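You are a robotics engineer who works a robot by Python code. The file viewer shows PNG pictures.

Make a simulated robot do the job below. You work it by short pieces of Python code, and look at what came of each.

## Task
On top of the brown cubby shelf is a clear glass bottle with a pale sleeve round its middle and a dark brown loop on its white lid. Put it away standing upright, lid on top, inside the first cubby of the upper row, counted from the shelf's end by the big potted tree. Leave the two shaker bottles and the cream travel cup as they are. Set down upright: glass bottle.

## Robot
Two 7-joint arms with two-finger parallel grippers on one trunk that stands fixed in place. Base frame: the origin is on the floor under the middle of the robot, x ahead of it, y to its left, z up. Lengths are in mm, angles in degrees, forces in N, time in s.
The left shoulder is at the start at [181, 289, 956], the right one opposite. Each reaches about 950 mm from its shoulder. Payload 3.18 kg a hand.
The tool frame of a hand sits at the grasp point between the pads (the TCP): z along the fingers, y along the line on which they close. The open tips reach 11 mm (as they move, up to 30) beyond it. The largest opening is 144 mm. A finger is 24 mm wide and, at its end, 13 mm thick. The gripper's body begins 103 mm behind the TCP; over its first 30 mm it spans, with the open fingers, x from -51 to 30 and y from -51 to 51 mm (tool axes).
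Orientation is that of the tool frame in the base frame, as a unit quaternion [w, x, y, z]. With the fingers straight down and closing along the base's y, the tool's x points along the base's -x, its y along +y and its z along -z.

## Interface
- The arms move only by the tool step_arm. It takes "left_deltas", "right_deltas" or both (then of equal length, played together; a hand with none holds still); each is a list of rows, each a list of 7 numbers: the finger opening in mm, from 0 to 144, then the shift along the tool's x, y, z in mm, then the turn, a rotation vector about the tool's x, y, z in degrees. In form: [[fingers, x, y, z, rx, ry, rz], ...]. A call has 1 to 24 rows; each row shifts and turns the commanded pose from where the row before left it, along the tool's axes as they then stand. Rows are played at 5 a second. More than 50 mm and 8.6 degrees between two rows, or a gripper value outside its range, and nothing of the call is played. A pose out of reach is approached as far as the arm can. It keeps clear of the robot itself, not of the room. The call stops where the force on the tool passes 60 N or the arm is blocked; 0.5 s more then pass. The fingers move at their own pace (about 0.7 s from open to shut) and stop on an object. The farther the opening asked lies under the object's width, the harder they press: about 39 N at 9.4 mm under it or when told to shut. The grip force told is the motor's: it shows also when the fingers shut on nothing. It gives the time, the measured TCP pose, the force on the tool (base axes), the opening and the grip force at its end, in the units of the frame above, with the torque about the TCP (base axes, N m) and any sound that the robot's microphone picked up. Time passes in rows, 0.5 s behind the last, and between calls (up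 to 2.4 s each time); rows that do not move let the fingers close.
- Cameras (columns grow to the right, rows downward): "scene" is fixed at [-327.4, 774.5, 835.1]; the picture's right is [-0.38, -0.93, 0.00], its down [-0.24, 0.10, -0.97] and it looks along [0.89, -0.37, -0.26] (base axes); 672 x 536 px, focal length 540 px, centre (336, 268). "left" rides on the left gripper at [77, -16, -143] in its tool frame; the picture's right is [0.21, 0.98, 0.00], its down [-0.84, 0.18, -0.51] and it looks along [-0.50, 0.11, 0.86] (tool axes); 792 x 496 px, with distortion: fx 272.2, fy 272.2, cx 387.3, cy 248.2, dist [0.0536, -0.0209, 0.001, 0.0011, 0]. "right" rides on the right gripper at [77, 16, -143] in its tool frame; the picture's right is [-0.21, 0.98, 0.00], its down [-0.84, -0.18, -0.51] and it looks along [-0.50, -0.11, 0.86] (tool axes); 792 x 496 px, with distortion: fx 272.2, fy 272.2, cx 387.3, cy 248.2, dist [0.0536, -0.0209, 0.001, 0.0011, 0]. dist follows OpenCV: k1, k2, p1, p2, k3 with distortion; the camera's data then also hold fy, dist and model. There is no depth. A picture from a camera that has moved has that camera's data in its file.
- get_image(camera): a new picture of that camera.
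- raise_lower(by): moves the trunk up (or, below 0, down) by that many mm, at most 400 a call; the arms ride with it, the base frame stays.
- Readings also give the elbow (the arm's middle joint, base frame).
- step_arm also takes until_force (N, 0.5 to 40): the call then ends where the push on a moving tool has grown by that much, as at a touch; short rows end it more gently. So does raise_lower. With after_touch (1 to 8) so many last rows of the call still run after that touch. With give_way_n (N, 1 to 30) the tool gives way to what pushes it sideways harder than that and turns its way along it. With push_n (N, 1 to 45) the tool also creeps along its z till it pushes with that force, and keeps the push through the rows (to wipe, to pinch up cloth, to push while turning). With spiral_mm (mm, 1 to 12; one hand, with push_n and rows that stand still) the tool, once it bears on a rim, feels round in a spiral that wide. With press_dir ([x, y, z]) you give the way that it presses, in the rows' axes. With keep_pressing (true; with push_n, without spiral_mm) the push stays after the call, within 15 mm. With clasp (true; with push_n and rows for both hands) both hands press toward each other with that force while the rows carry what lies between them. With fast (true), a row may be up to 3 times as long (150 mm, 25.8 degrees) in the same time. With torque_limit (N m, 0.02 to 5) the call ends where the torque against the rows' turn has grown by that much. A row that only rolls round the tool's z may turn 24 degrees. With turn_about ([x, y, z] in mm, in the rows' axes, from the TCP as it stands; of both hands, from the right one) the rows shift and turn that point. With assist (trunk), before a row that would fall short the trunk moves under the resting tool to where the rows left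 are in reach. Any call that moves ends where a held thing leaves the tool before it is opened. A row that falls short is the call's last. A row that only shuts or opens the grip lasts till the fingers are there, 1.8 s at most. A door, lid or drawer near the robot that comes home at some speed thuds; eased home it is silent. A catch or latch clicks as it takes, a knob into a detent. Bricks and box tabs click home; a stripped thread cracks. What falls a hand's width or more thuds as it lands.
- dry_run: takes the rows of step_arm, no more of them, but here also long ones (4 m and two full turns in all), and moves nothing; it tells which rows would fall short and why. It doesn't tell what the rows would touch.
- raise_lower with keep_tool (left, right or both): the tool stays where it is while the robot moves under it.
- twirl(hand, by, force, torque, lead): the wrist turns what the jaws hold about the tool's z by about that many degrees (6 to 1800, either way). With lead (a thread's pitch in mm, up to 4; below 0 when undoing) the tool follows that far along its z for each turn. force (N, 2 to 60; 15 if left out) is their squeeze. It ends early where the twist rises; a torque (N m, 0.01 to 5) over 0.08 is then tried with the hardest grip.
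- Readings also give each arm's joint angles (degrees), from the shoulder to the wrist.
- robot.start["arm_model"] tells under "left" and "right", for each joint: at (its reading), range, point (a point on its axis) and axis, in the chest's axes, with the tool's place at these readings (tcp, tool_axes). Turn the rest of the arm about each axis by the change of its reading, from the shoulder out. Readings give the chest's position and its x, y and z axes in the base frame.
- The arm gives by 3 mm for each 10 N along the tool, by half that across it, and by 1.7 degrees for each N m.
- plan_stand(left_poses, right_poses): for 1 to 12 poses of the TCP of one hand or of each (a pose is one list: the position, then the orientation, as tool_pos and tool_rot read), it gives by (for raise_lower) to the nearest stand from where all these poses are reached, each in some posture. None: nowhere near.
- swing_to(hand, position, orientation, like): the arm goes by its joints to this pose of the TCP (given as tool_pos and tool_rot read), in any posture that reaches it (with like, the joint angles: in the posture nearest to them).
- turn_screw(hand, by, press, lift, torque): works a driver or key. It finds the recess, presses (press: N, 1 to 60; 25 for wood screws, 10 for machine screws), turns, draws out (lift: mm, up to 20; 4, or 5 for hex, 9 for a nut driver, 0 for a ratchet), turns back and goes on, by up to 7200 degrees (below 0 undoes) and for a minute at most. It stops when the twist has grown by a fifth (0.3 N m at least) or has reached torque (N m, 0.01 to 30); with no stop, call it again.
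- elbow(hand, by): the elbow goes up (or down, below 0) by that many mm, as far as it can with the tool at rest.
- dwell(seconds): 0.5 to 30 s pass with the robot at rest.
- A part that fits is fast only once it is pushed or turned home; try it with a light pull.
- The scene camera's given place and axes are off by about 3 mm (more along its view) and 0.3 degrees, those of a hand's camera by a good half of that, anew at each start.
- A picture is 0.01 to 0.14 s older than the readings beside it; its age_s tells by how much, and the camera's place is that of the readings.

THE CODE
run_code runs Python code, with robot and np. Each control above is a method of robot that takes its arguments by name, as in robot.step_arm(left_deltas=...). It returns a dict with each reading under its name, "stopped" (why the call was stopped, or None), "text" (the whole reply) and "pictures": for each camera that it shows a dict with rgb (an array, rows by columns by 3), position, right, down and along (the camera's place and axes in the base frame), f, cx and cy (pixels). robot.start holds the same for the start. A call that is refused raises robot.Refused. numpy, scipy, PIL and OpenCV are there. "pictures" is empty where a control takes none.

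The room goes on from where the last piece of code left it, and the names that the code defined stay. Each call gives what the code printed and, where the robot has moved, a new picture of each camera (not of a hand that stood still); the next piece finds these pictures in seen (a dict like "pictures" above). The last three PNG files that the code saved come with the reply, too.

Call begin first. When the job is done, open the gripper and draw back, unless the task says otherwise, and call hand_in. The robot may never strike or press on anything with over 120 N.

Request:
begin()

```text
The code runs in /workdir/runs/start0.
t: 0.0
left_tool_pos: [403.9, 519.9, 902.5]
left_tool_rot: [0.0, 0.0, 1.0, 0.0]
left_wrist_force: [-0.1, 0.8, -0.8]
left_moment: [-0.03, 0.03, -0.02]
left_finger_gap: 144.1
left_gripper_force: 0.1
left_joint angles: [66.7, 145.3, -26.9, 125.5, 162.0, -86.9, 27.0]
left_elbow: [77.2, 508.6, 1230.6]
right_tool_pos: [550.1, 64.7, 851.0]
right_tool_rot: [0.0, 0.001, 1.0, 0.001]
right_wrist_force: [-0.5, -0.1, 0.2]
right_moment: [-0.01, -0.02, -0.02]
right_finger_gap: 143.5
right_gripper_force: 0.0
right_joint angles: [150.0, 2.2, -88.3, 92.3, -106.5, 111.7, -125.6]
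right_elbow: [528.2, -271.6, 1081.6]
trunk travel left (down, up): [-50.0, 319.0]
chest position: [165.1, 1.3, 969.1]
chest axes: [[0.7634, 0.0003, -0.6459], [-0.0004, 1.0, 0.0], [0.6459, 0.0003, 0.7634]]
at 0 s; pictures: scene, right, left
```

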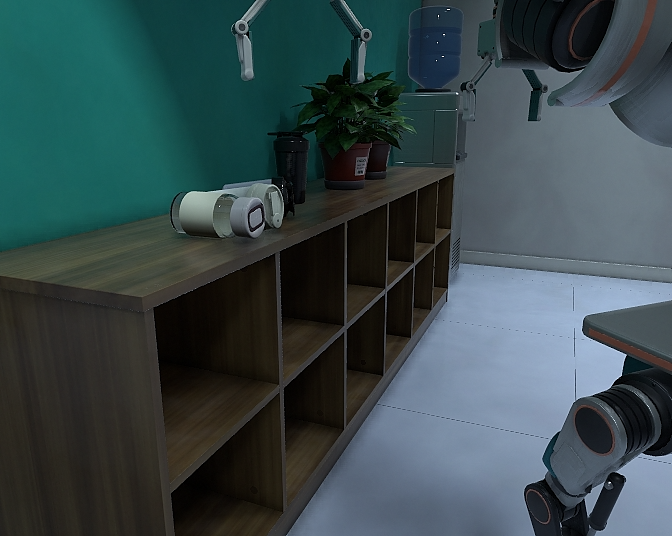

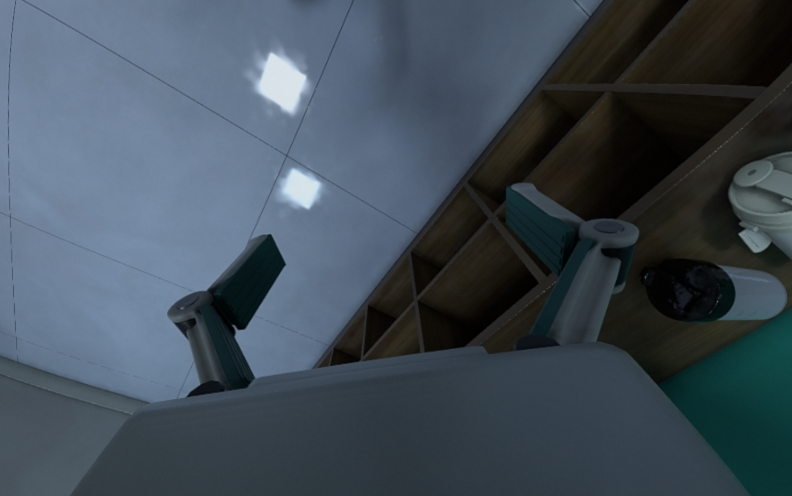

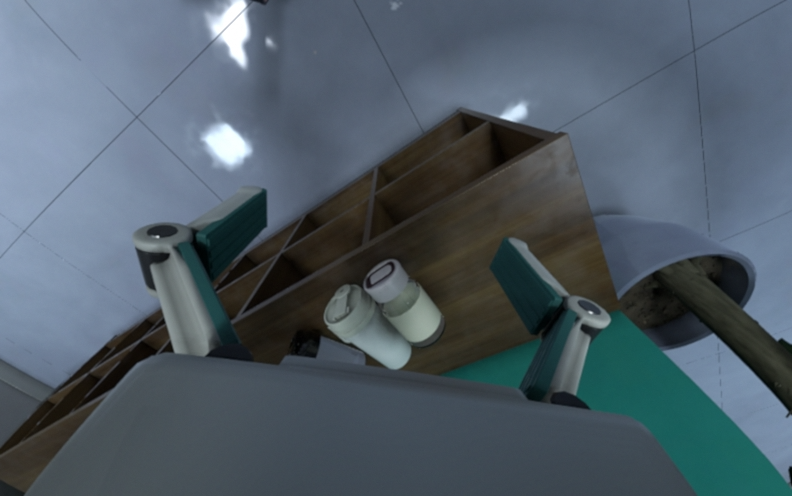

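```python
import numpy as np, cv2
from PIL import Image
print(robot.start.keys())
for k,p in robot.start['pictures'].items():
    print(k,{a:(b if a!='rgb' else b.shape) for a,b in p.items()})
print(robot.start['arm_model'])
print(robot.start['text'])
P0=robot.start['pictures']
def crop(p,x0,y0,x1,y1,s,name,gamma=0.7):
    im=p['rgb'][y0:y1,x0:x1].astype(np.float32)/255
    im=(im**gamma*255).astype(np.uint8)
    im=cv2.resize(im,None,fx=s,fy=s,interpolation=cv2.INTER_CUBIC)
    Image.fromarray(im).save(name)
crop(P0['scene'],150,120,330,260,6,'a.png')
crop(P0['left'],280,230,480,390,6,'b.png')
```

```text
dict_keys(['stopped', 'text', 't', 'left_tool_pos', 'left_tool_rot', 'left_wrist_force', 'left_moment', 'left_finger_gap', 'left_gripper_force', 'left_joint angles', 'left_elbow', 'right_tool_pos', 'right_tool_rot', 'right_wrist_force', 'right_moment', 'right_finger_gap', 'right_gripper_force', 'right_joint angles', 'right_elbow', 'trunk travel left (down, up)', 'chest position', 'chest axes', 'pictures', 'arm_model'])
scene {'position': array([-327.4,  774.5,  835.1]), 'right': array([-0.3799, -0.925 ,  0.    ]), 'down': array([-0.24  ,  0.0986, -0.9657]), 'along': array([ 0.8933, -0.3669, -0.2595]), 'f': 540.1, 'cx': 336.0, 'cy': 268.0, 'age_s': 0.078, 'rgb': (536, 672, 3)}
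right {'position': array([471.7,  81.5, 991.8]), 'right': array([0.211 , 0.9775, 0.0025]), 'down': array([ 0.8421, -0.1831,  0.5074]), 'along': array([ 0.4964, -0.1049, -0.8617]), 'f': 272.2, 'cx': 387.3, 'cy': 248.2, 'fy': 272.2, 'dist': array([ 0.0536, -0.0209,  0.001 ,  0.0011,  0.    ]), 'model': 'radial', 'age_s': 0.083, 'rgb': (496, 792, 3)}
left {'position': array([ 327.2,  501.4, 1044.7]), 'right': array([-0.2093,  0.9778,  0.0017]), 'down': array([0.8437, 0.1797, 0.5058]), 'along': array([ 0.4944,  0.1073, -0.8626]), 'f': 272.2, 'cx': 387.3, 'cy': 248.2, 'fy': 272.2, 'dist': array([ 0.0536, -0.0209,  0.001 ,  0.0011,  0.    ]), 'model': 'radial', 'age_s': 0.103, 'rgb': (496, 792, 3)}
{'left': {'at': [66.73, 145.31, -26.88, 125.53, 162.04, -86.86, 27.05], 'range': [[-66.0, 170.0], [-23.0, 147.0], [-147.0, 147.0], [2.0, 144.0], [-164.0, 164.0], [-164.0, 164.0], [-172.0, 172.0]], 'point': [[20.0, 215.6, 0.0], [20.0, 288.6, 0.0], [-62.5, 350.7, 35.5], [-236.5, 507.4, 140.7], [-146.3, 525.6, 204.5], [63.4, 519.1, 294.8], [99.0, 519.1, 252.8]], 'axis': [[0.0, -1.0, 0.0], [0.395, 0.0, 0.9187], [0.7553, -0.5692, -0.3248], [0.2878, 0.7334, -0.6159], [-0.9181, 0.0283, -0.3953], [-0.6235, -0.7714, 0.1276], [-0.646, -0.0001, 0.7634]], 'slides': [False, False, False, False, False, False, False], 'tcp': [225.6, 519.1, 103.2], 'tool_axes': [[-0.7634, -0.0003, -0.646], [-0.0003, 1.0, -0.0001], [0.646, 0.0001, -0.7634]]}, 'right': {'at': [150.04, 2.19, -88.25, 92.3, -106.5, 111.69, -125.62], 'range': [[-66.0, 170.0], [-23.0, 147.0], [-147.0, 147.0], [2.0, 144.0], [-164.0, 164.0], [-164.0, 164.0], [-172.0, 172.0]], 'point': [[20.0, -215.6, 0.0], [20.0, -288.6, 0.0], [74.5, -292.7, 94.5], [201.4, -271.2, 316.6], [214.1, -163.7, 345.2], [207.8, 64.7, 348.3], [243.3, 64.7, 306.3]],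 'axis': [[0.0, -1.0, 0.0], [0.8664, 0.0, -0.4994], [0.499, -0.0381, 0.8657], [-0.8666, -0.0304, 0.4982], [-0.0274, 0.9995, 0.0135], [-0.2143, 0.5058, -0.8356], [0.6458, 0.001, -0.7635]], 'slides': [False, False, False, False, False, False, False], 'tcp': [369.9, 64.9, 156.6], 'tool_axes': [[-0.7635, 0.0013, -0.6458], [0.0004, 1.0, 0.0016], [0.6458, 0.001, -0.7635]]}}
t: 0.0
left_tool_pos: [403.9, 519.9, 902.5]
left_tool_rot: [0.0, 0.0, 1.0, 0.0]
left_wrist_force: [-0.1, 0.8, -0.8]
left_moment: [-0.03, 0.03, -0.02]
left_finger_gap: 144.1
left_gripper_force: 0.1
left_joint angles: [66.7, 145.3, -26.9, 125.5, 162.0, -86.9, 27.0]
left_elbow: [77.2, 508.6, 1230.6]
right_tool_pos: [550.1, 64.7, 851.0]
right_tool_rot: [0.0, 0.001, 1.0, 0.001]
right_wrist_force: [-0.5, -0.1, 0.2]
right_moment: [-0.01, -0.02, -0.02]
right_finger_gap: 143.5
right_gripper_force: 0.0
right_joint angles: [150.0, 2.2, -88.3, 92.3, -106.5, 111.7, -125.6]
right_elbow: [528.2, -271.6, 1081.6]
trunk travel left (down, up): [-50.0, 319.0]
chest position: [165.1, 1.3, 969.1]
chest axes: [[0.7634, 0.0003, -0.6459], [-0.0004, 1.0, 0.0], [0.6459, 0.0003, 0.7634]]
at 0 s; pictures: a.png, b.png
```

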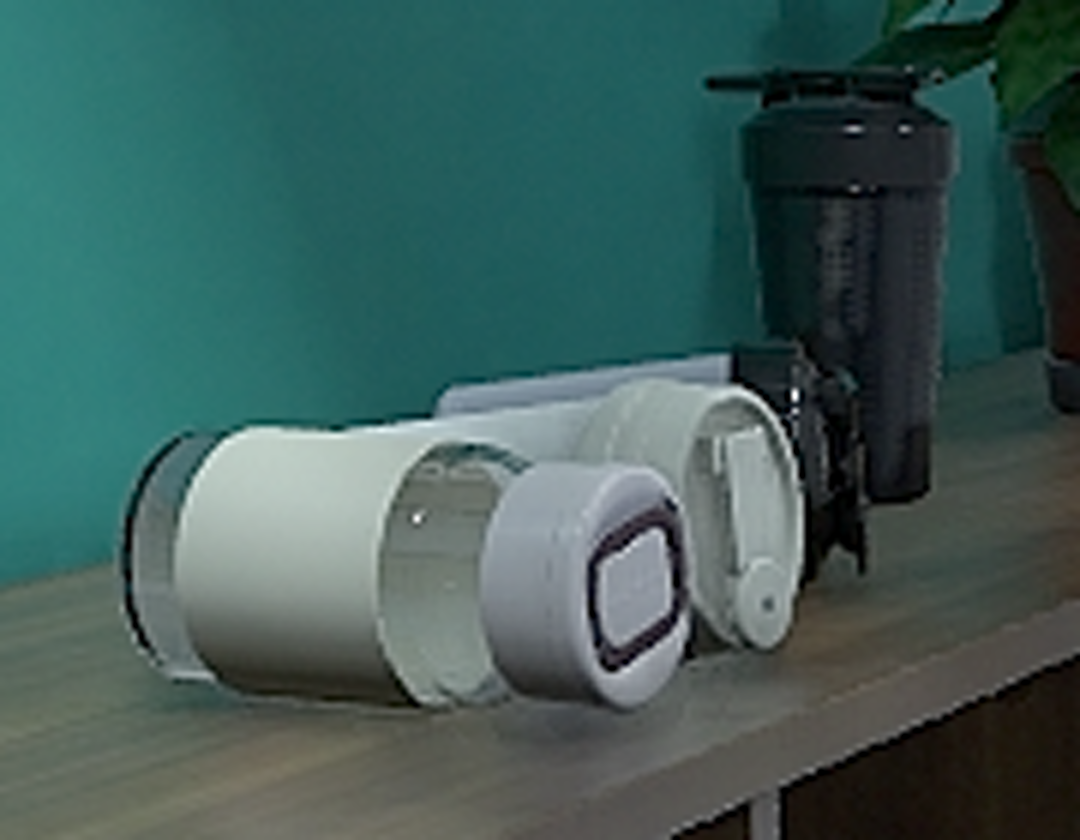

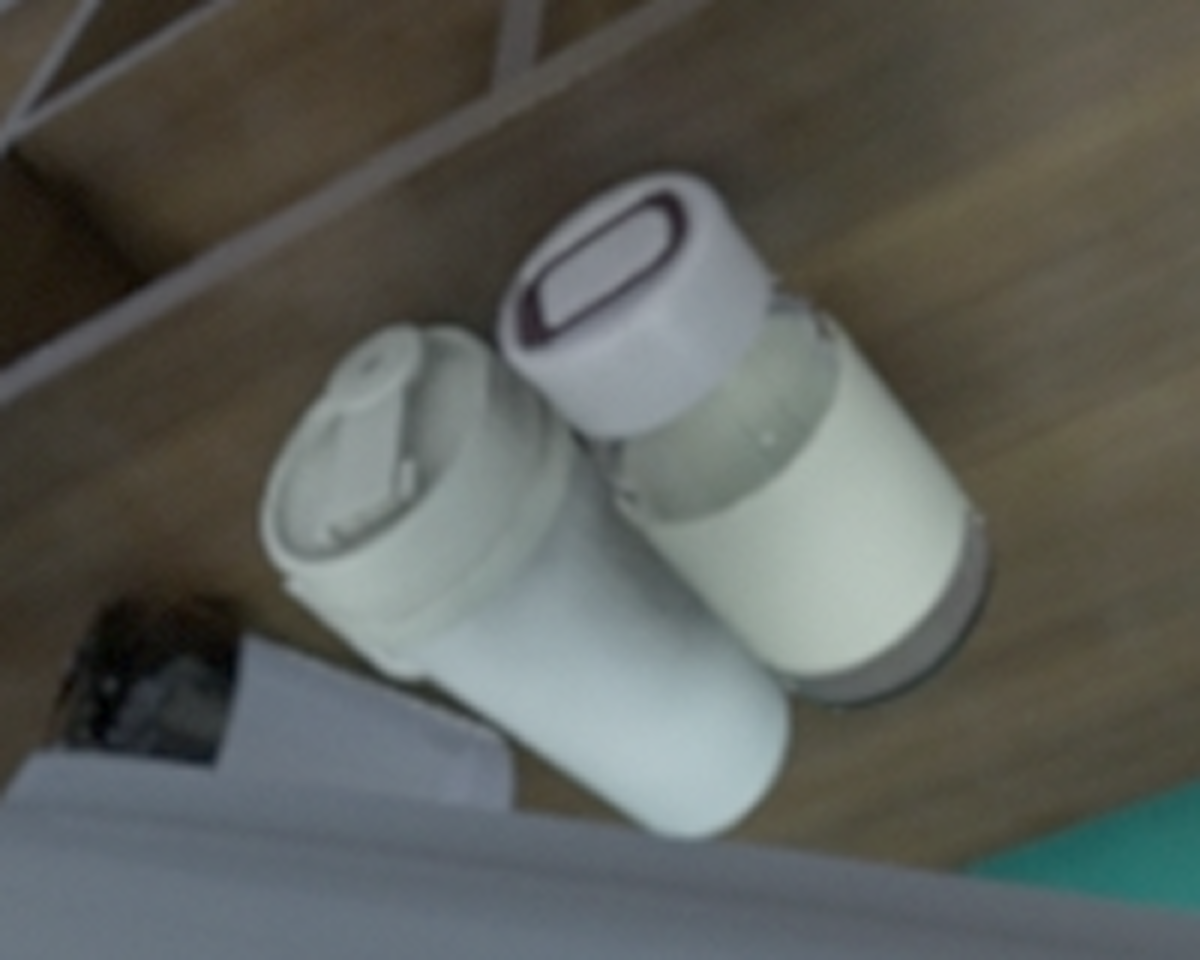

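```python
from scipy.spatial.transform import Rotation as Rot
def ray(p,u,v):
    if 'dist' in p:
        K=np.array([[p['f'],0,p['cx']],[0,p.get('fy',p['f']),p['cy']],[0,0,1]])
        xy=cv2.undistortPointsIter(np.array([[[u,v]]],float),K,np.array(p['dist'],float),None,None,(cv2.TERM_CRITERIA_COUNT|cv2.TERM_CRITERIA_EPS,100,1e-9))[0,0]
    else:
        xy=np.array([(u-p['cx'])/p['f'],(v-p['cy'])/p['f']])
    d=xy[0]*np.array(p['right'])+xy[1]*np.array(p['down'])+np.array(p['along'])
    return np.array(p['position'],float),d/np.linalg.norm(d)
def proj(p,X):
    X=np.atleast_2d(np.array(X,float))-np.array(p['position'])
    c=np.stack([X@p['right'],X@p['down'],X@p['along']],1)
    x=c[:,0]/c[:,2];y=c[:,1]/c[:,2]
    if 'dist' in p:
        k1,k2,p1,p2,k3=p['dist'];r2=x*x+y*y
        f=1+k1*r2+k2*r2**2+k3*r2**3
        x,y=x*f+2*p1*x*y+p2*(r2+2*x*x),y*f+p1*(r2+2*y*y)+2*p2*x*y
    return np.stack([p['cx']+p['f']*x,p['cy']+p.get('fy',p['f'])*y],1)
def tri(*obs):
    A=np.zeros((3,3));b=np.zeros(3);R=[]
    for p,u,v in obs:
        o,d=ray(p,u,v);M=np.eye(3)-np.outer(d,d);A+=M;b+=M@o;R.append((o,M))
    X=np.linalg.solve(A,b)
    return X,[round(float(np.linalg.norm(M@(X-o))),1) for o,M in R]
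def onz(p,u,v,z):
    o,d=ray(p,u,v);return o+d*(z-o[2])/d[2]
def cropg(p,x0,y0,x1,y1,s,name,gamma=0.6,step=10,pts=None,lines=None):
    im=p['rgb'][y0:y1,x0:x1].astype(np.float32)/255
    im=(im**gamma*255).astype(np.uint8)
    im=np.ascontiguousarray(cv2.resize(im,None,fx=s,fy=s,interpolation=cv2.INTER_CUBIC))
    T=lambda u,v:(int(round((u-x0+0.5)*s-0.5)),int(round((v-y0+0.5)*s-0.5)))
    if step:
        for u in range((x0//step+1)*step,x1,step):
            a=T(u,y0)[0];cv2.line(im,(a,0),(a,8),(255,255,0),1);cv2.putText(im,str(u),(a-12,20),0,0.38,(255,255,0),1)
        for v in range((y0//step+1)*step,y1,step):
            a=T(x0,v)[1];cv2.line(im,(0,a),(8,a),(255,255,0),1);cv2.putText(im,str(v),(10,a+4),0,0.38,(255,255,0),1)
    if pts is not None:
        for u,v in proj(p,pts): cv2.circle(im,T(u,v),2,(255,0,0),-1)
    if lines is not None:
        for L in lines:
            q=proj(p,L)
            for a,b in zip(q[:-1],q[1:]):
                if np.abs(a).max()<5000 and np.abs(b).max()<5000: cv2.line(im,T(*a),T(*b),(255,0,0),1)
    Image.fromarray(im).save(name)
cropg(P0['left'],340,90,640,330,4,'a.png',step=20)
cropg(P0['scene'],0,200,400,536,3,'b.png',step=20)
cropg(P0['right'],400,0,792,400,3,'c.png',step=20)
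```

```text
at 0 s; pictures: a.png, b.png, c.png
```

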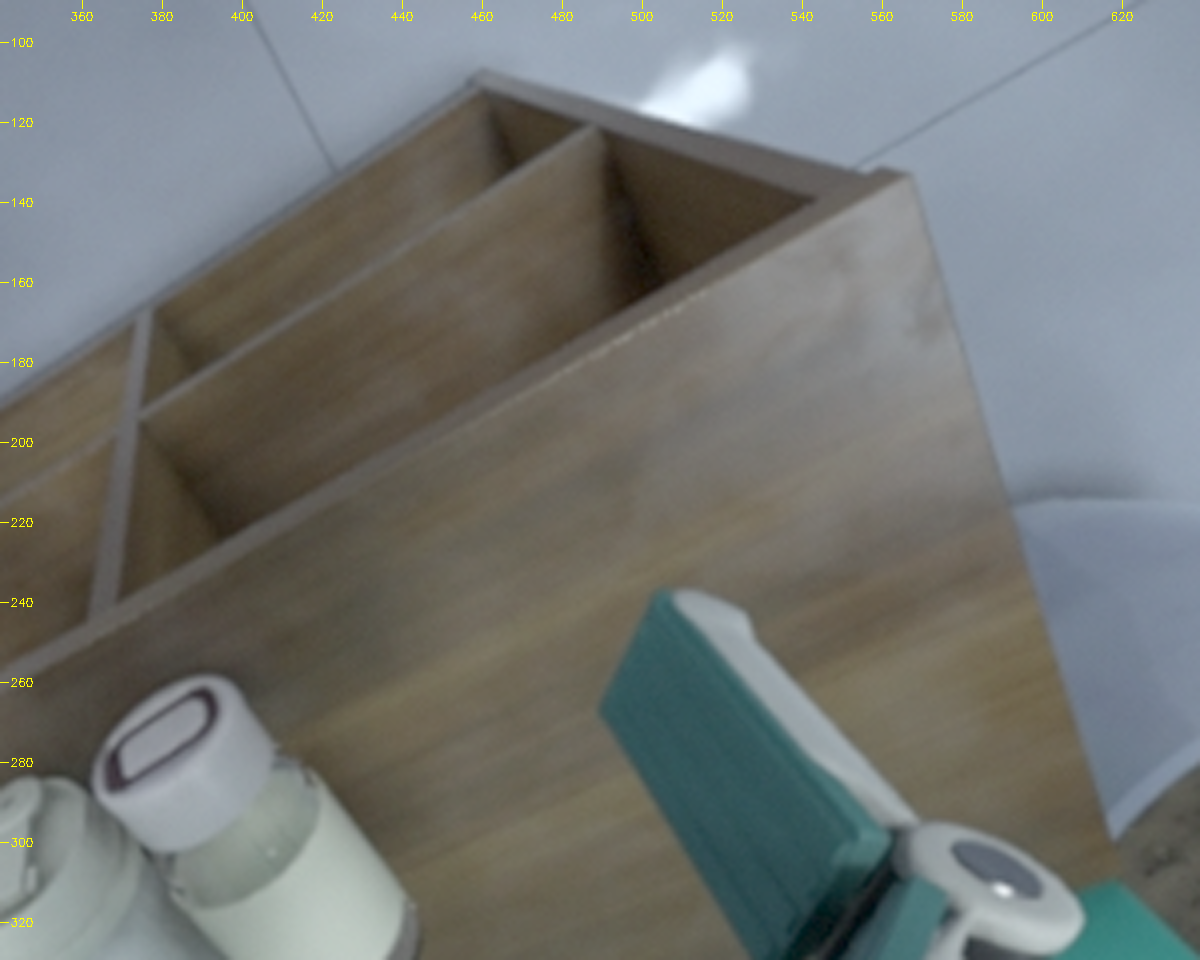

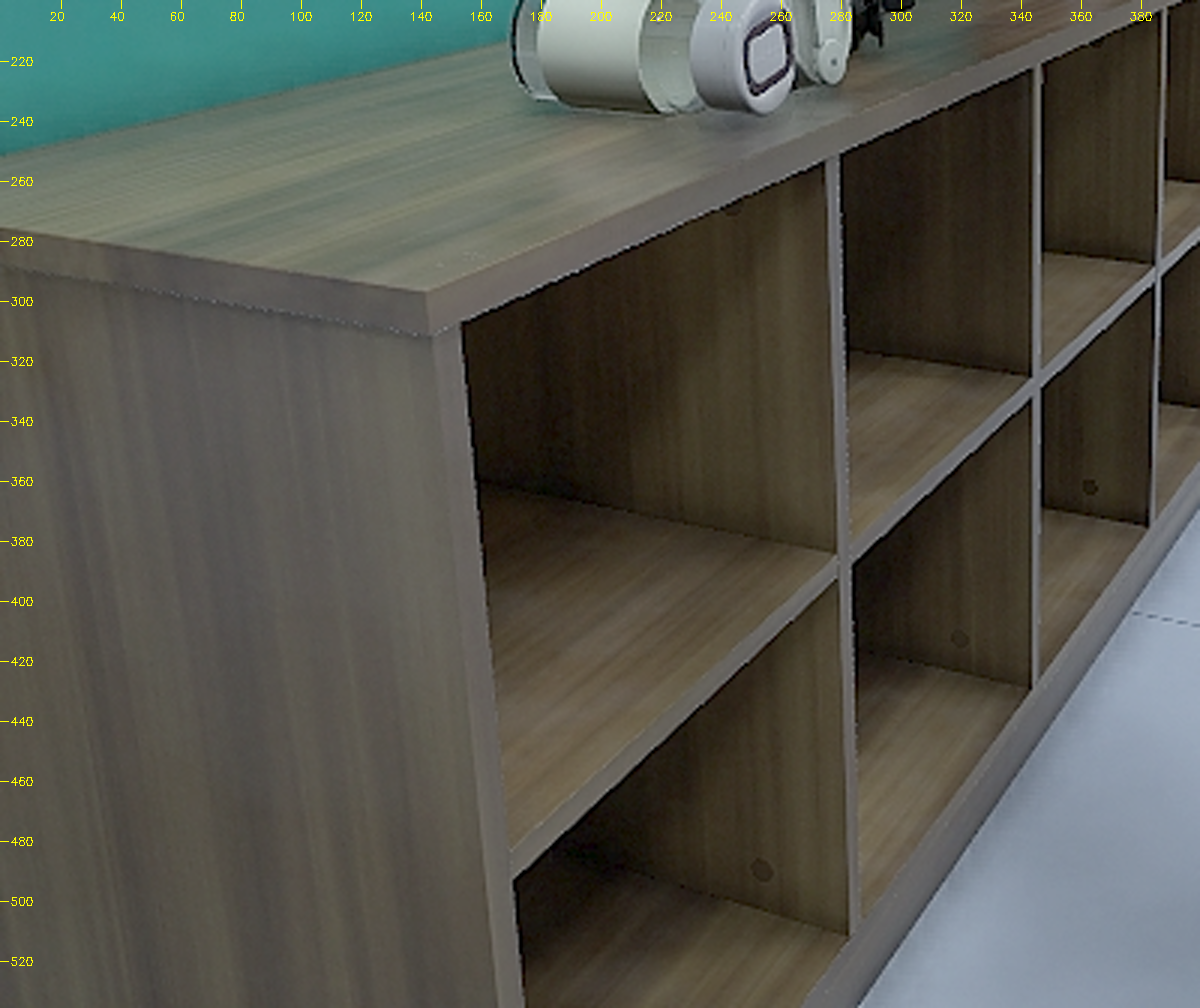

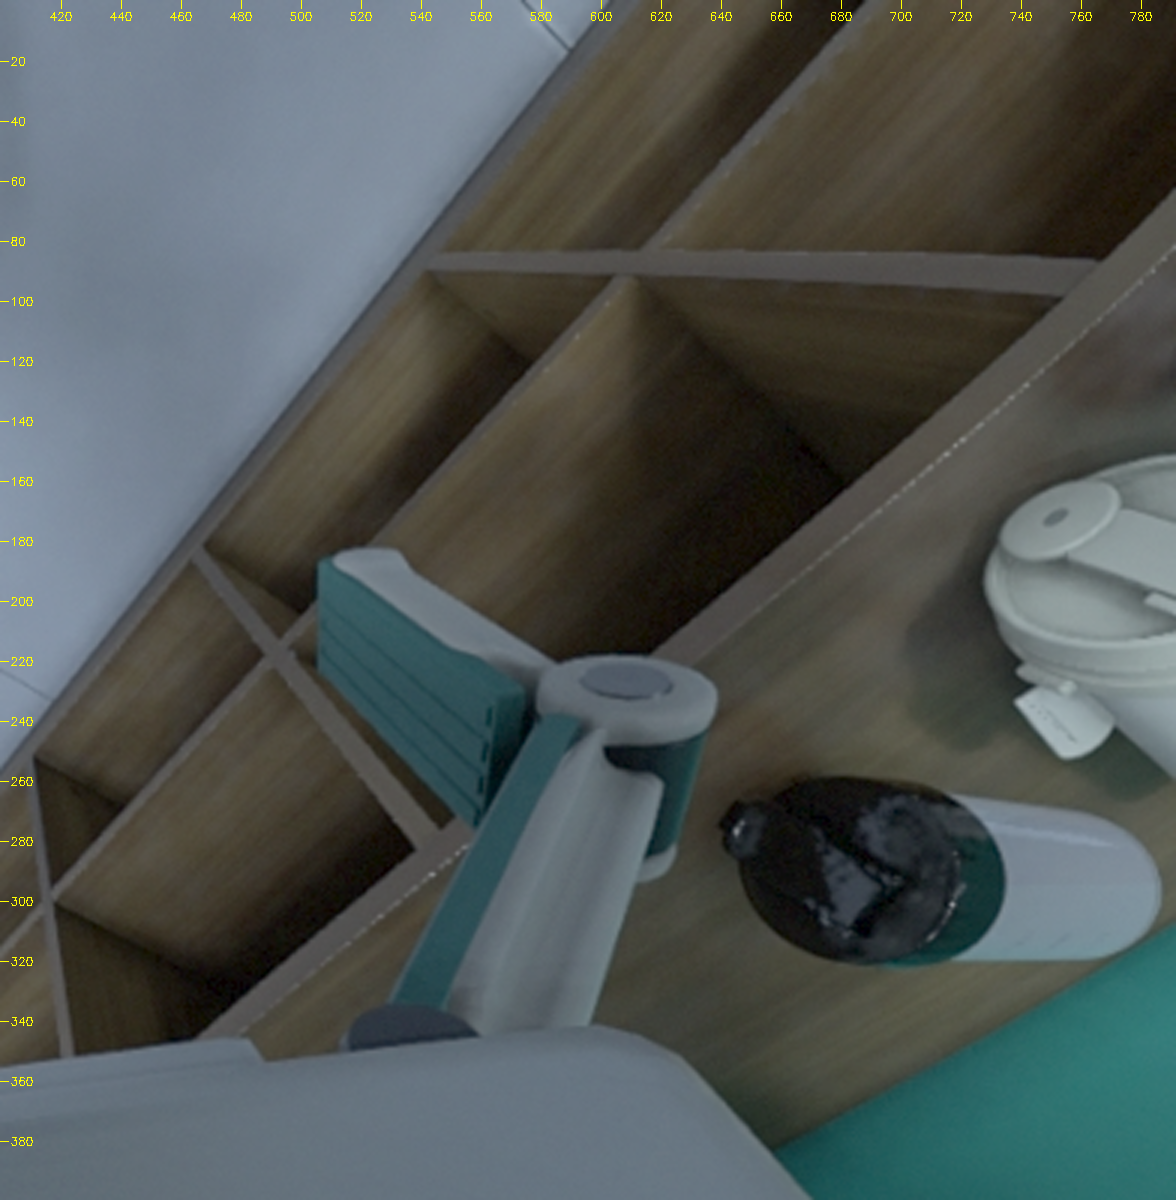

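```python
S,L,R=P0['scene'],P0['left'],P0['right']
np.set_printoptions(precision=1,suppress=True)
print('top corner',tri((S,142.5,297),(L,567.5,133)))
print('cubby1 floor near', tri((S,170,484),(L,490,121.5)))
print('cubby1 floor far', tri((S,278,383.5),(L,374.5,193.5),(R,622,82)))
print('cubby1 ceil far', tri((S,275,253),(L,368.5,241),(R,767,86)))
print('cubby1 ceil near', tri((S,153.5,307),(L,543.5,139)))
print('cubby2 ceil far', tri((S,344.5,222),(R,546,276)))
print('cubby2 floor far', tri((S,344,324.5),(R,499,216)))
print('lid center', tri((S,256,218.5),(L,379.5,274)))
print('cup button', tri((S,277.7,220.3),(L,341.5,290),(R,751.5,172)))
```

```text
top corner (array([331.1, 755.5, 633.8]), [0.7, 0.7])
cubby1 floor near (array([345.7, 743.4, 360. ]), [0.7, 0.7])
cubby1 floor far (array([565.1, 522.7, 363.9]), [2.5, 3.6, 1.4])
cubby1 ceil far (array([567.2, 520.5, 613.5]), [2.4, 2.0, 0.6])
cubby1 ceil near (array([345.9, 741.4, 613.5]), [1.7, 1.7])
cubby2 ceil far (array([802. , 287.9, 613. ]), [2.0, 2.0])
cubby2 floor far (array([798.7, 293. , 365.9]), [2.1, 2.1])
lid center (array([592.9, 546.8, 672.6]), [1.4, 1.4])
cup button (array([653.8, 489.1, 655.9]), [2.2, 2.3, 0.3])
at 0 s; pictures: none, as the robot has not moved
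```

```python
O=np.array([331.1,755.5,0]);A=np.array([1,-1,0])/2**.5;B=np.array([1,1,0])/2**.5;Z=np.array([0,0,1.])
def W(a,b,z): return O+a*A+b*B+z*Z
def toS(X):
    X=np.array(X)-O; return np.array([X@A,X@B,X@Z])
def q2R(q): return Rot.from_quat([q[1],q[2],q[3],q[0]]).as_matrix()
def R2q(M):
    x,y,z,w=Rot.from_matrix(M).as_quat(); return [float(w),float(x),float(y),float(z)]
def frame(x,z):
    z=np.array(z,float);z/=np.linalg.norm(z);x=np.array(x,float);x=x-z*(x@z);x/=np.linalg.norm(x)
    return np.stack([x,np.cross(z,x),z],1)
st=dict(robot.start)
def upd(r):
    global st
    for k,v in r.items():
        if k!='pictures': st[k]=v
    return r
def pose(h='left'): return np.array(st[h+'_tool_pos'],float),q2R(st[h+'_tool_rot'])
def rows_to(p0,R0,p1,R1,g,mm=30,deg=6,n=None):
    rv=Rot.from_matrix(R0.T@R1).as_rotvec()
    if n is None: n=int(max(1,np.ceil(np.linalg.norm(p1-p0)/mm),np.ceil(np.degrees(np.linalg.norm(rv))/deg)))
    rows=[];Rc=R0.copy();d=(p1-p0)/n
    for i in range(n):
        rows.append([float(g)]+[float(v) for v in Rc.T@d]+[float(v) for v in np.degrees(rv/n)])
        Rc=Rc@Rot.from_rotvec(rv/n).as_matrix()
    return rows
def show(r,h='left'):
    print('stopped',r.get('stopped'),'| t',r.get('t'))
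    p,Rm=pose(h)
    print(' pos',p,'shelf',toS(p),'\n x',np.round(Rm[:,0]@np.stack([A,B,Z],1),3).tolist(),'z',np.round(Rm[:,2]@np.stack([A,B,Z],1),3).tolist())
    print(' F',st[h+'_wrist_force'],'M',st[h+'_moment'],'gap',st[h+'_finger_gap'],'grip',st[h+'_gripper_force'],'\n q',st[h+'_joint angles'],'elbow',st[h+'_elbow'])
    known=('t:','left_','right_','trunk','chest')
    for l in r['text'].split('\n'):
        if not l.startswith(known): print('  >',l)
AM=robot.start['arm_model']
def fk(q,h='left',chest=None):
    m=AM[h]
    cp,ca=(np.array(st['chest position']),np.array(st['chest axes']).T) if chest is None else chest
    Rm=np.eye(3);t=np.zeros(3);pts=[]
    for i in range(7):
        ax=np.array(m['axis'][i]);ax=ax/np.linalg.norm(ax);pt=np.array(m['point'][i])
        pts.append(cp+ca@(Rm@pt+t))
        Ri=Rot.from_rotvec(ax*np.radians(q[i]-m['at'][i])).as_matrix()
        t=t+Rm@(pt-Ri@pt);Rm=Rm@Ri
    p=cp+ca@(Rm@np.array(m['tcp'])+t);Rt=ca@Rm@np.array(m['tool_axes']).T
    return p,Rt,np.array(pts)
p,Rt,pts=fk(st['left_joint angles']);print(p,Rt,pts)
p0,R0=pose()
Rv=frame(-B,-Z)
pv=W(330,40,850)
rows=rows_to(p0,R0,pv,Rv,144)
print(len(rows));print(robot.dry_run(left_deltas=rows)['text'])
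```

```text
[403.7 520.9 902.1] [[-1.  0. -0.]
 [ 0.  1.  0.]
 [ 0.  0. -1.]] [[ 180.3  216.9  956.2]
 [ 180.3  289.9  956.2]
 [ 140.2  352.  1036.6]
 [  75.4  508.7 1229.3]
 [ 185.4  527.  1219.7]
 [ 403.8  520.7 1153.1]
 [ 403.8  520.8 1098. ]]
8
every row is in reach
at 0 s; pictures: scene
```

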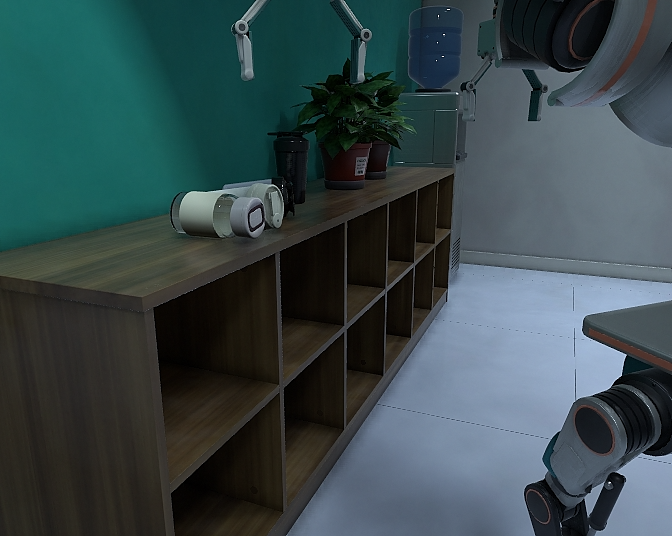

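```python
cmd={}
def go(p1,R1,g,h='left',mm=30,deg=6,n=None,from_cmd=False,**kw):
    p0,R0=cmd[h] if (from_cmd and h in cmd) else pose(h)
    rows=rows_to(p0,R0,np.array(p1,float),R1,g,mm,deg,n)
    r=None
    for i in range(0,len(rows),24):
        r=upd(robot.step_arm(**{h+'_deltas':rows[i:i+24]},**kw))
        if r['stopped']: break
    cmd[h]=(np.array(p1,float),R1)
    show(r,h);return r
def dry(p1,R1,h='left',mm=30,deg=6):
    p0,R0=pose(h);rows=rows_to(p0,R0,np.array(p1,float),R1,st[h+'_finger_gap'] if st[h+'_finger_gap']<144 else 144,mm,deg)
    t=robot.dry_run(**{h+'_deltas':rows})['text'];print(len(rows),t);return t
pv=W(345,110,850)
dry(pv,Rv)
r=go(pv,Rv,144)
```

```text
9 every row is in reach
stopped None | t 2.5
 pos [653.  590.5 850.6] shelf [344.3 110.9 850.6] 
 x [0.003, -1.0, -0.001] z [-0.002, 0.001, -1.0]
 F [0.4, -0.1, -0.4] M [-0.01, -0.03, 0.0] gap 144.1 grip 0.0 
 q [11.5, 128.1, 15.3, 79.5, 155.0, -95.4, 75.0] elbow [321.7, 570.2, 1143.4]
  > left joints allow a turn about the tool's z of: [280.0, -100.0]
at 2 s; pictures: scene, left
```

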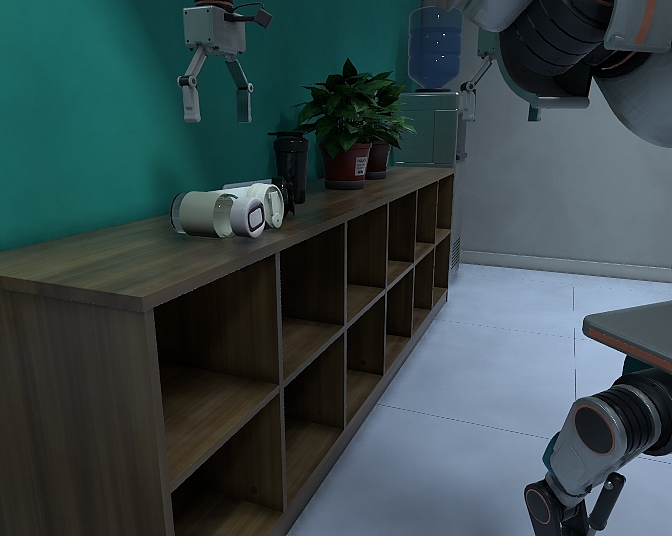

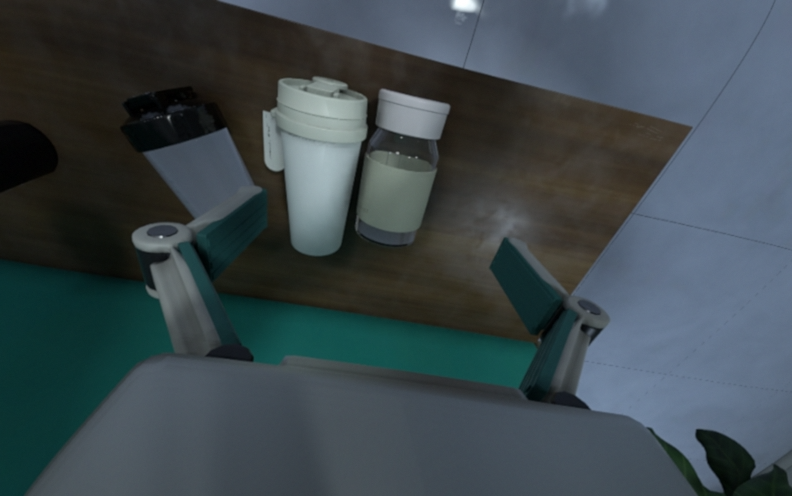

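```python
V1=seen['left'];S1=seen['scene']
def rect(p,a0,a1,b0,b1,z,s,name,gamma=0.6,step=20,lines=None):
    aa,bb=np.meshgrid(np.arange(a0,a1,1/s),np.arange(b1,b0,-1/s))
    X=O+aa.reshape(-1,1)*A+bb.reshape(-1,1)*B+z*Z
    q=proj(p,X).astype(np.float32)
    im=cv2.remap(p['rgb'],q[:,0].reshape(aa.shape),q[:,1].reshape(aa.shape),cv2.INTER_CUBIC)
    im=np.ascontiguousarray(((im/255.)**gamma*255).astype(np.uint8))
    for a in range((int(a0)//step+1)*step,int(a1),step):
        u=int((a-a0)*s);cv2.line(im,(u,0),(u,10),(255,255,0),1);cv2.putText(im,str(a),(u-12,24),0,0.42,(255,255,0),1)
        for b in range((int(b0)//step+1)*step,int(b1),step):
            cv2.circle(im,(u,int((b1-b)*s)),1,(255,255,0),-1)
    for b in range((int(b0)//step+1)*step,int(b1),step):
        v=int((b1-b)*s);cv2.line(im,(0,v),(10,v),(255,255,0),1);cv2.putText(im,str(b),(12,v+4),0,0.42,(255,255,0),1)
    if lines:
        for Ln in lines:
            for p_,q_ in zip(Ln[:-1],Ln[1:]): cv2.line(im,(int((p_[0]-a0)*s),int((b1-p_[1])*s)),(int((q_[0]-a0)*s),int((b1-q_[1])*s)),(255,0,0),1)
    Image.fromarray(im).save(name)
print(toS(V1['position']))
rect(V1,260,520,0,270,673,4,'a.png')
rect(V1,-40,700,-40,400,634,1.6,'b.png',step=40)
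cropg(S1,160,0,290,130,7,'c.png')
```

```text
[362.5  33.7 992.5]
at 2 s; pictures: a.png, b.png, c.png
```

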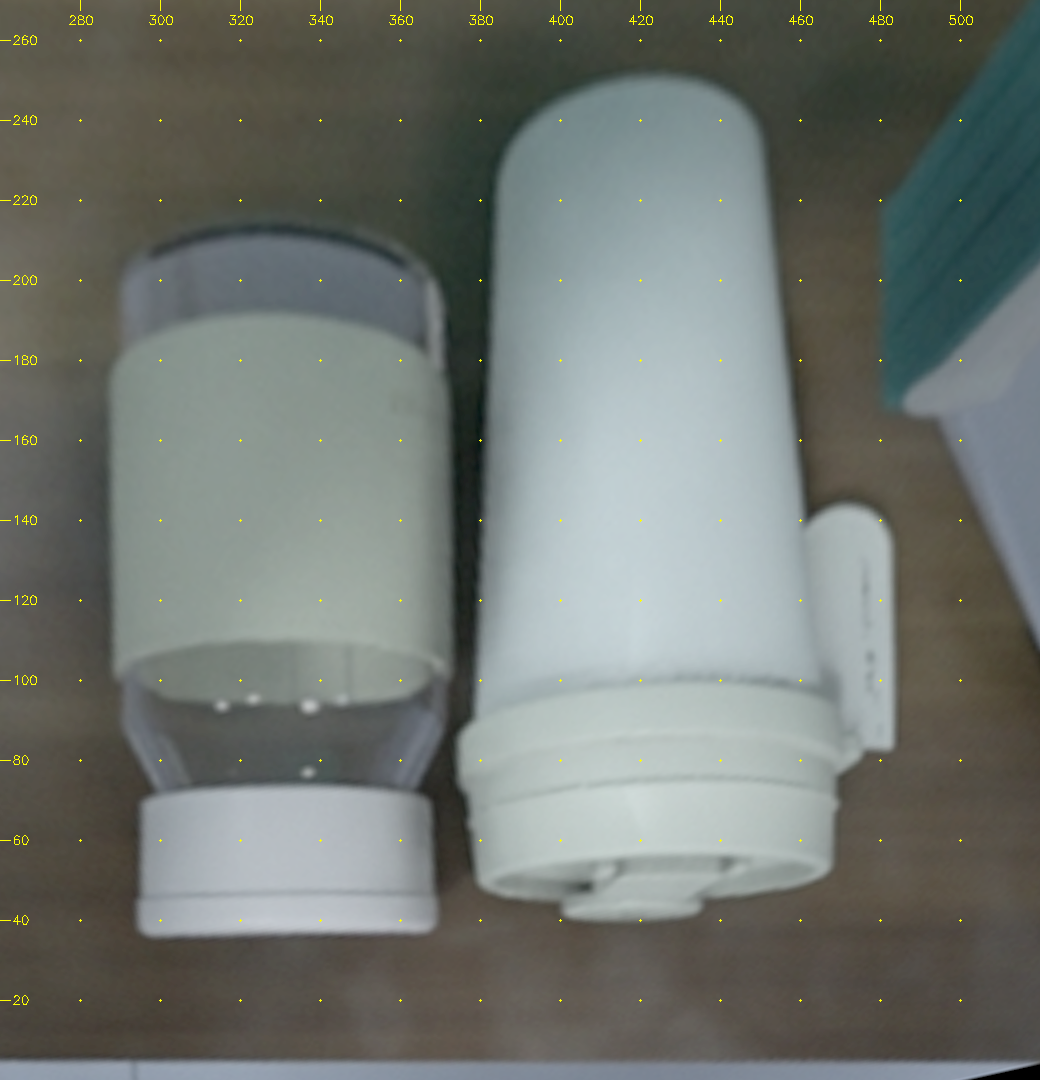

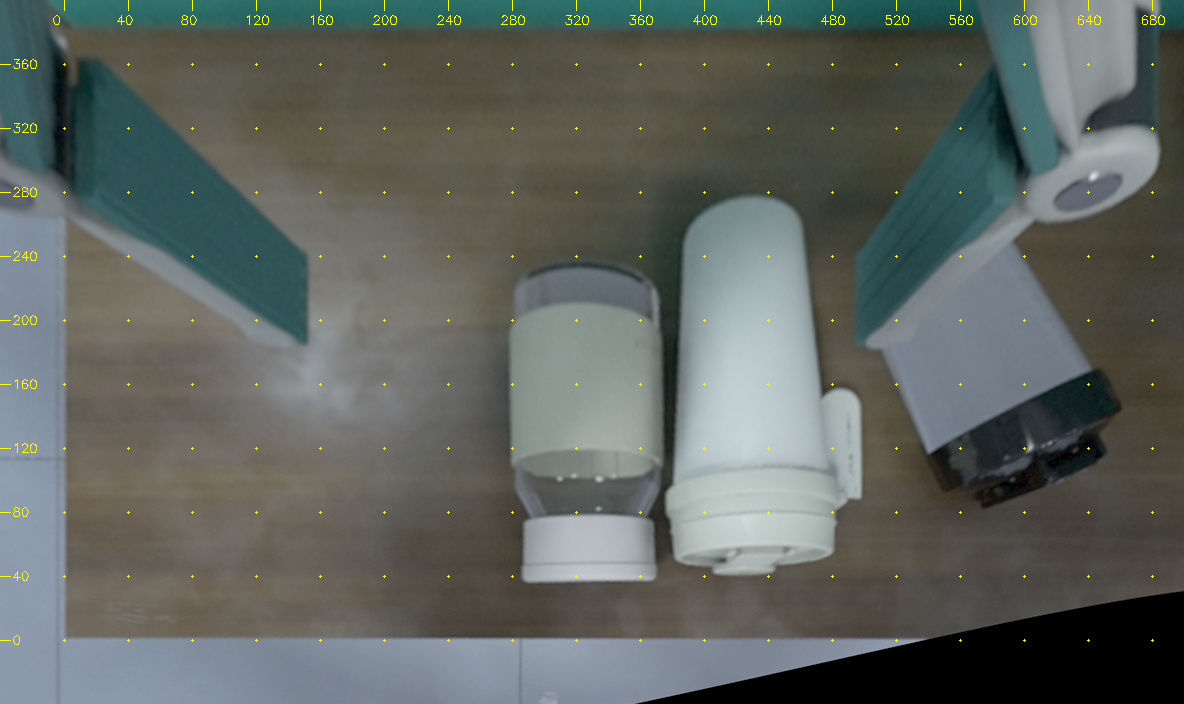

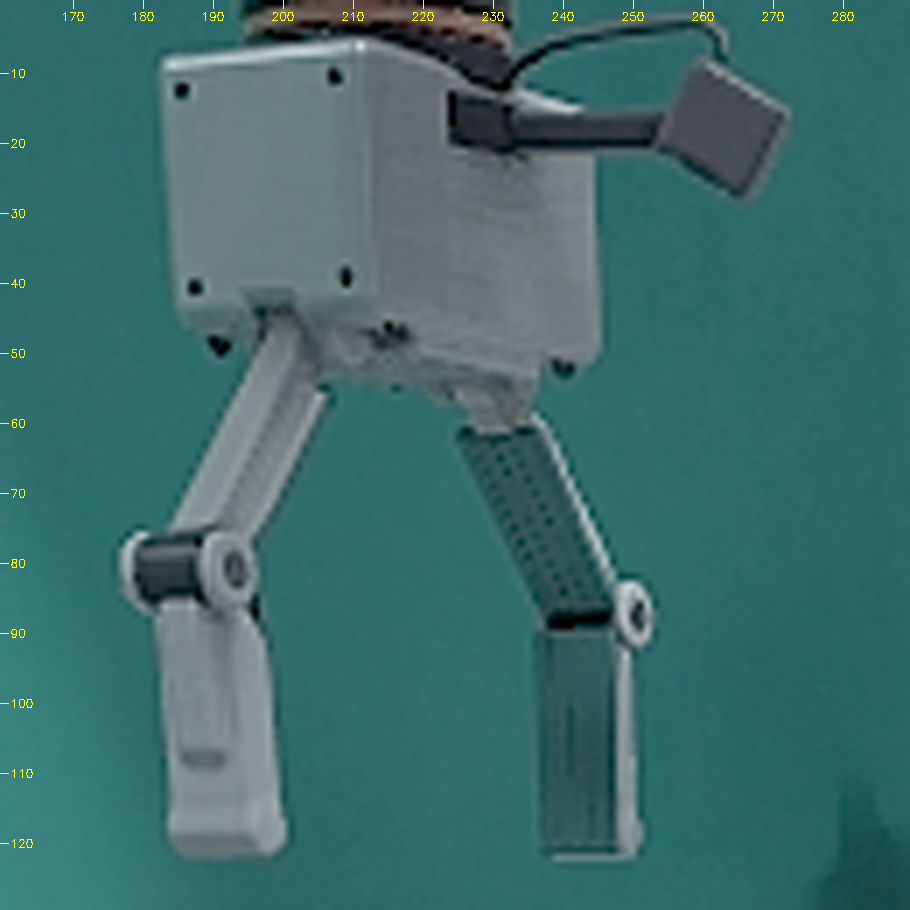

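```python
cropg(V1,180,160,300,300,7,'a.png')
P1=pose()
r=upd(robot.step_arm(left_deltas=[[92,0,0,0,0,0,0]]*4));show(r)
V2=robot.get_image(camera='left')['pictures']['left'];S2=robot.get_image(camera='scene')['pictures']['scene']
cropg(V2,220,160,560,340,3.5,'b.png')
cropg(S2,160,20,290,150,7,'c.png')
```

```text
stopped None | t 4.0
 pos [654.2 589.2 850. ] shelf [346.1 110.9 850. ] 
 x [0.003, -1.0, -0.004] z [-0.0, 0.004, -1.0]
 F [-0.1, 1.0, 0.0] M [-0.01, -0.03, -0.02] gap 92.3 grip 0.0 
 q [11.5, 128.1, 15.4, 79.5, 154.9, -95.2, 75.0] elbow [321.7, 570.2, 1143.4]
  > left joints allow a turn about the tool's z of: [280.0, -100.0]
at 4 s; pictures: scene, left, a.png, b.png, c.png
```

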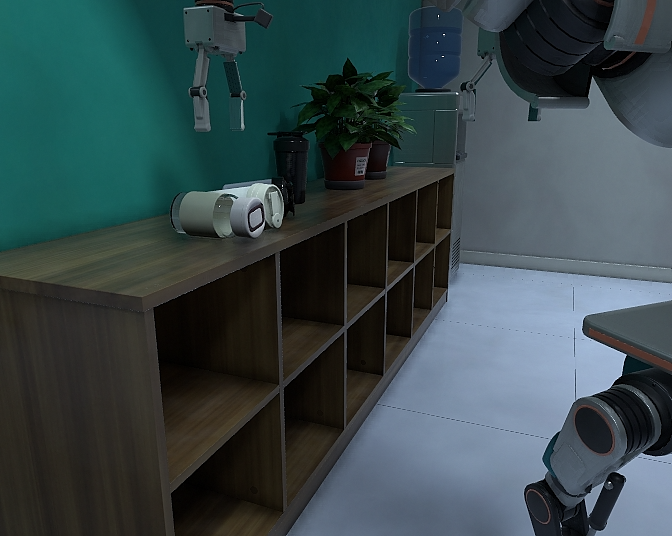

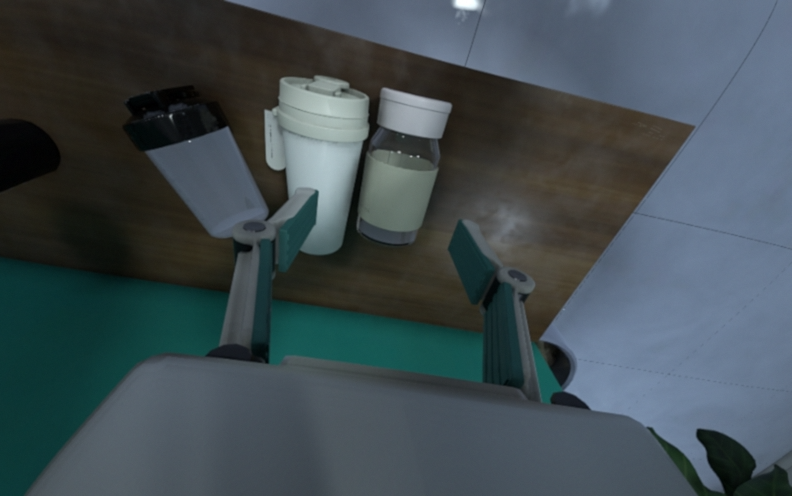

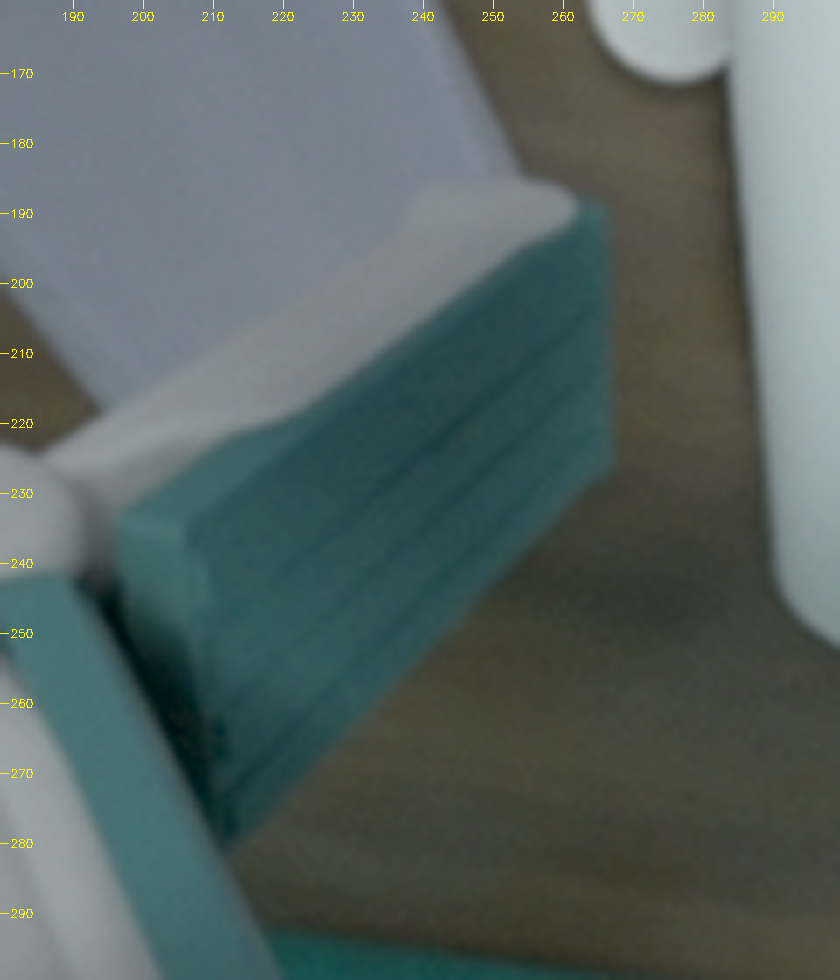

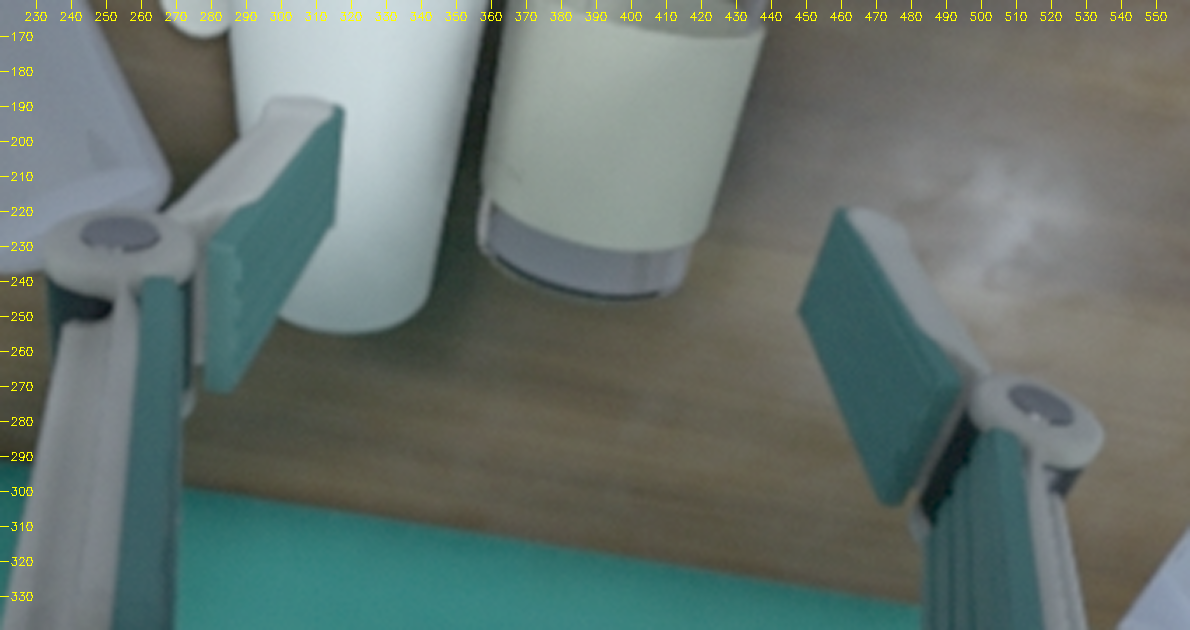

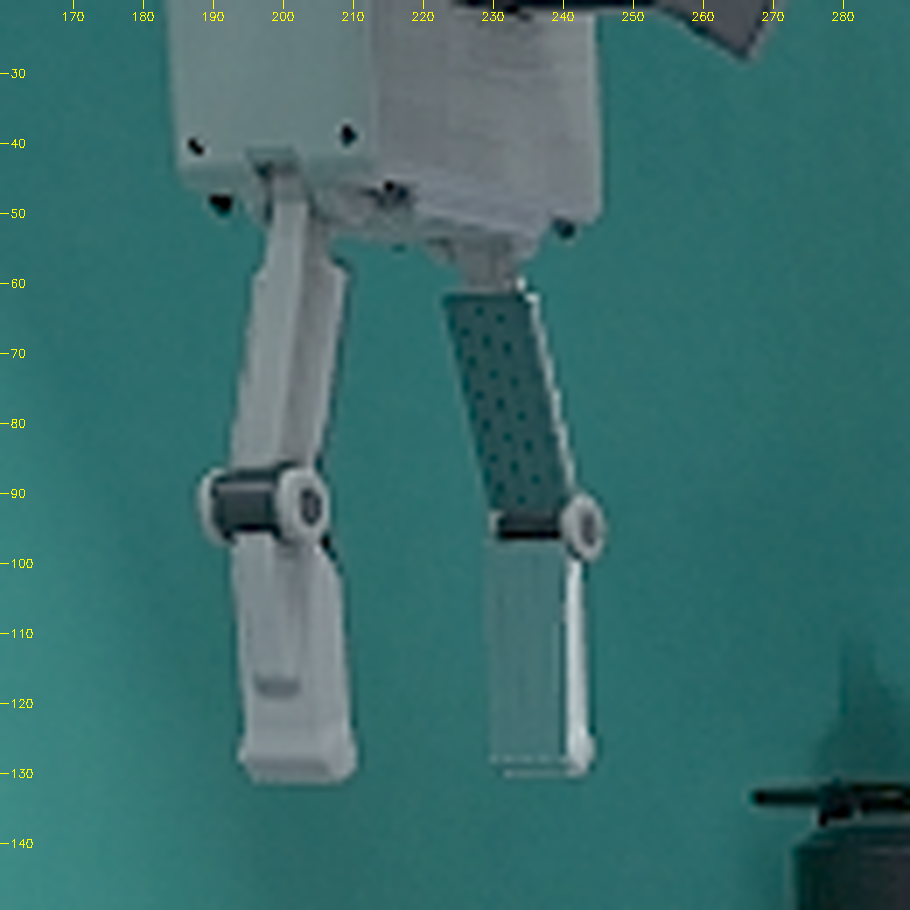

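```python
def toT(X,P=None):
    p,Rm=pose() if P is None else P; return Rm.T@(np.array(X)-p)
def ony(p,u,v,y,P=None):
    pp,Rm=pose() if P is None else P
    o,d=ray(p,u,v);o=Rm.T@(o-pp);d=Rm.T@d;return o+d*(y-o[1])/d[1]
print('144:',ony(V1,266.5,189,-72,P1),ony(V1,267,226,-72,P1),ony(V1,206,234.5,-72,P1))
for uv,y in [((318,190.5),-46.1),((315,224),-46.1),((285,230),-46.1),((459,219.5),46.1),((447.5,249),46.1),((490,268),46.1),((473,304),46.1)]:
    print(uv,ony(V2,*uv,y))
X,e=tri((V2,318,190.5),(S2,240.5,130.5));print(toT(X),e)
X,e=tri((V2,254,226.5),(S2,243,95));print(toT(X),e)
X,e=tri((V2,517.5,275.5),(S2,204,92));print(toT(X),e)
# second view : lower, camera straight over the gap
r=go(W(360,190,800),Rv,92)
V3=robot.get_image(camera='left')['pictures']['left']
print(toS(V3['position']))
rect(V3,260,520,0,270,676,4,'a.png')
```

```text
144: [ 16.2 -72.    4. ] [ -6.7 -72.    3.9] [ 18.  -72.  -53.1]
(318, 190.5) [ 15.8 -46.1  17.2]
(315, 224) [ -6.7 -46.1  16.7]
(285, 230) [ 20.4 -46.1 -44.9]
(459, 219.5) [12.6 46.1 24.3]
(447.5, 249) [-11.   46.1  24.7]
(490, 268) [ 14.9  46.1 -35.7]
(473, 304) [ -7.5  46.1 -36.2]
[ 10.6 -47.7  28.5] [0.9, 0.9]
[ 11.1 -61.9 -33.7] [1.8, 1.8]
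[ 12.5  61.8 -33.5] [0.3, 0.3]
stopped None | t 5.4
 pos [719.2 634.3 799.5] shelf [360.1 188.7 799.5] 
 x [0.002, -1.0, 0.004] z [0.0, -0.004, -1.0]
 F [0.5, -0.3, 0.2] M [0.0, 0.02, -0.03] gap 92.3 grip 0.1 
 q [-12.3, 129.6, 32.0, 56.3, 154.5, -98.5, 66.7] elbow [393.5, 558.5, 1080.9]
  > left joints allow a turn about the tool's z of: [260.0, -110.0]
[378.  110.9 943.9]
at 5 s; pictures: scene, left, a.png
```

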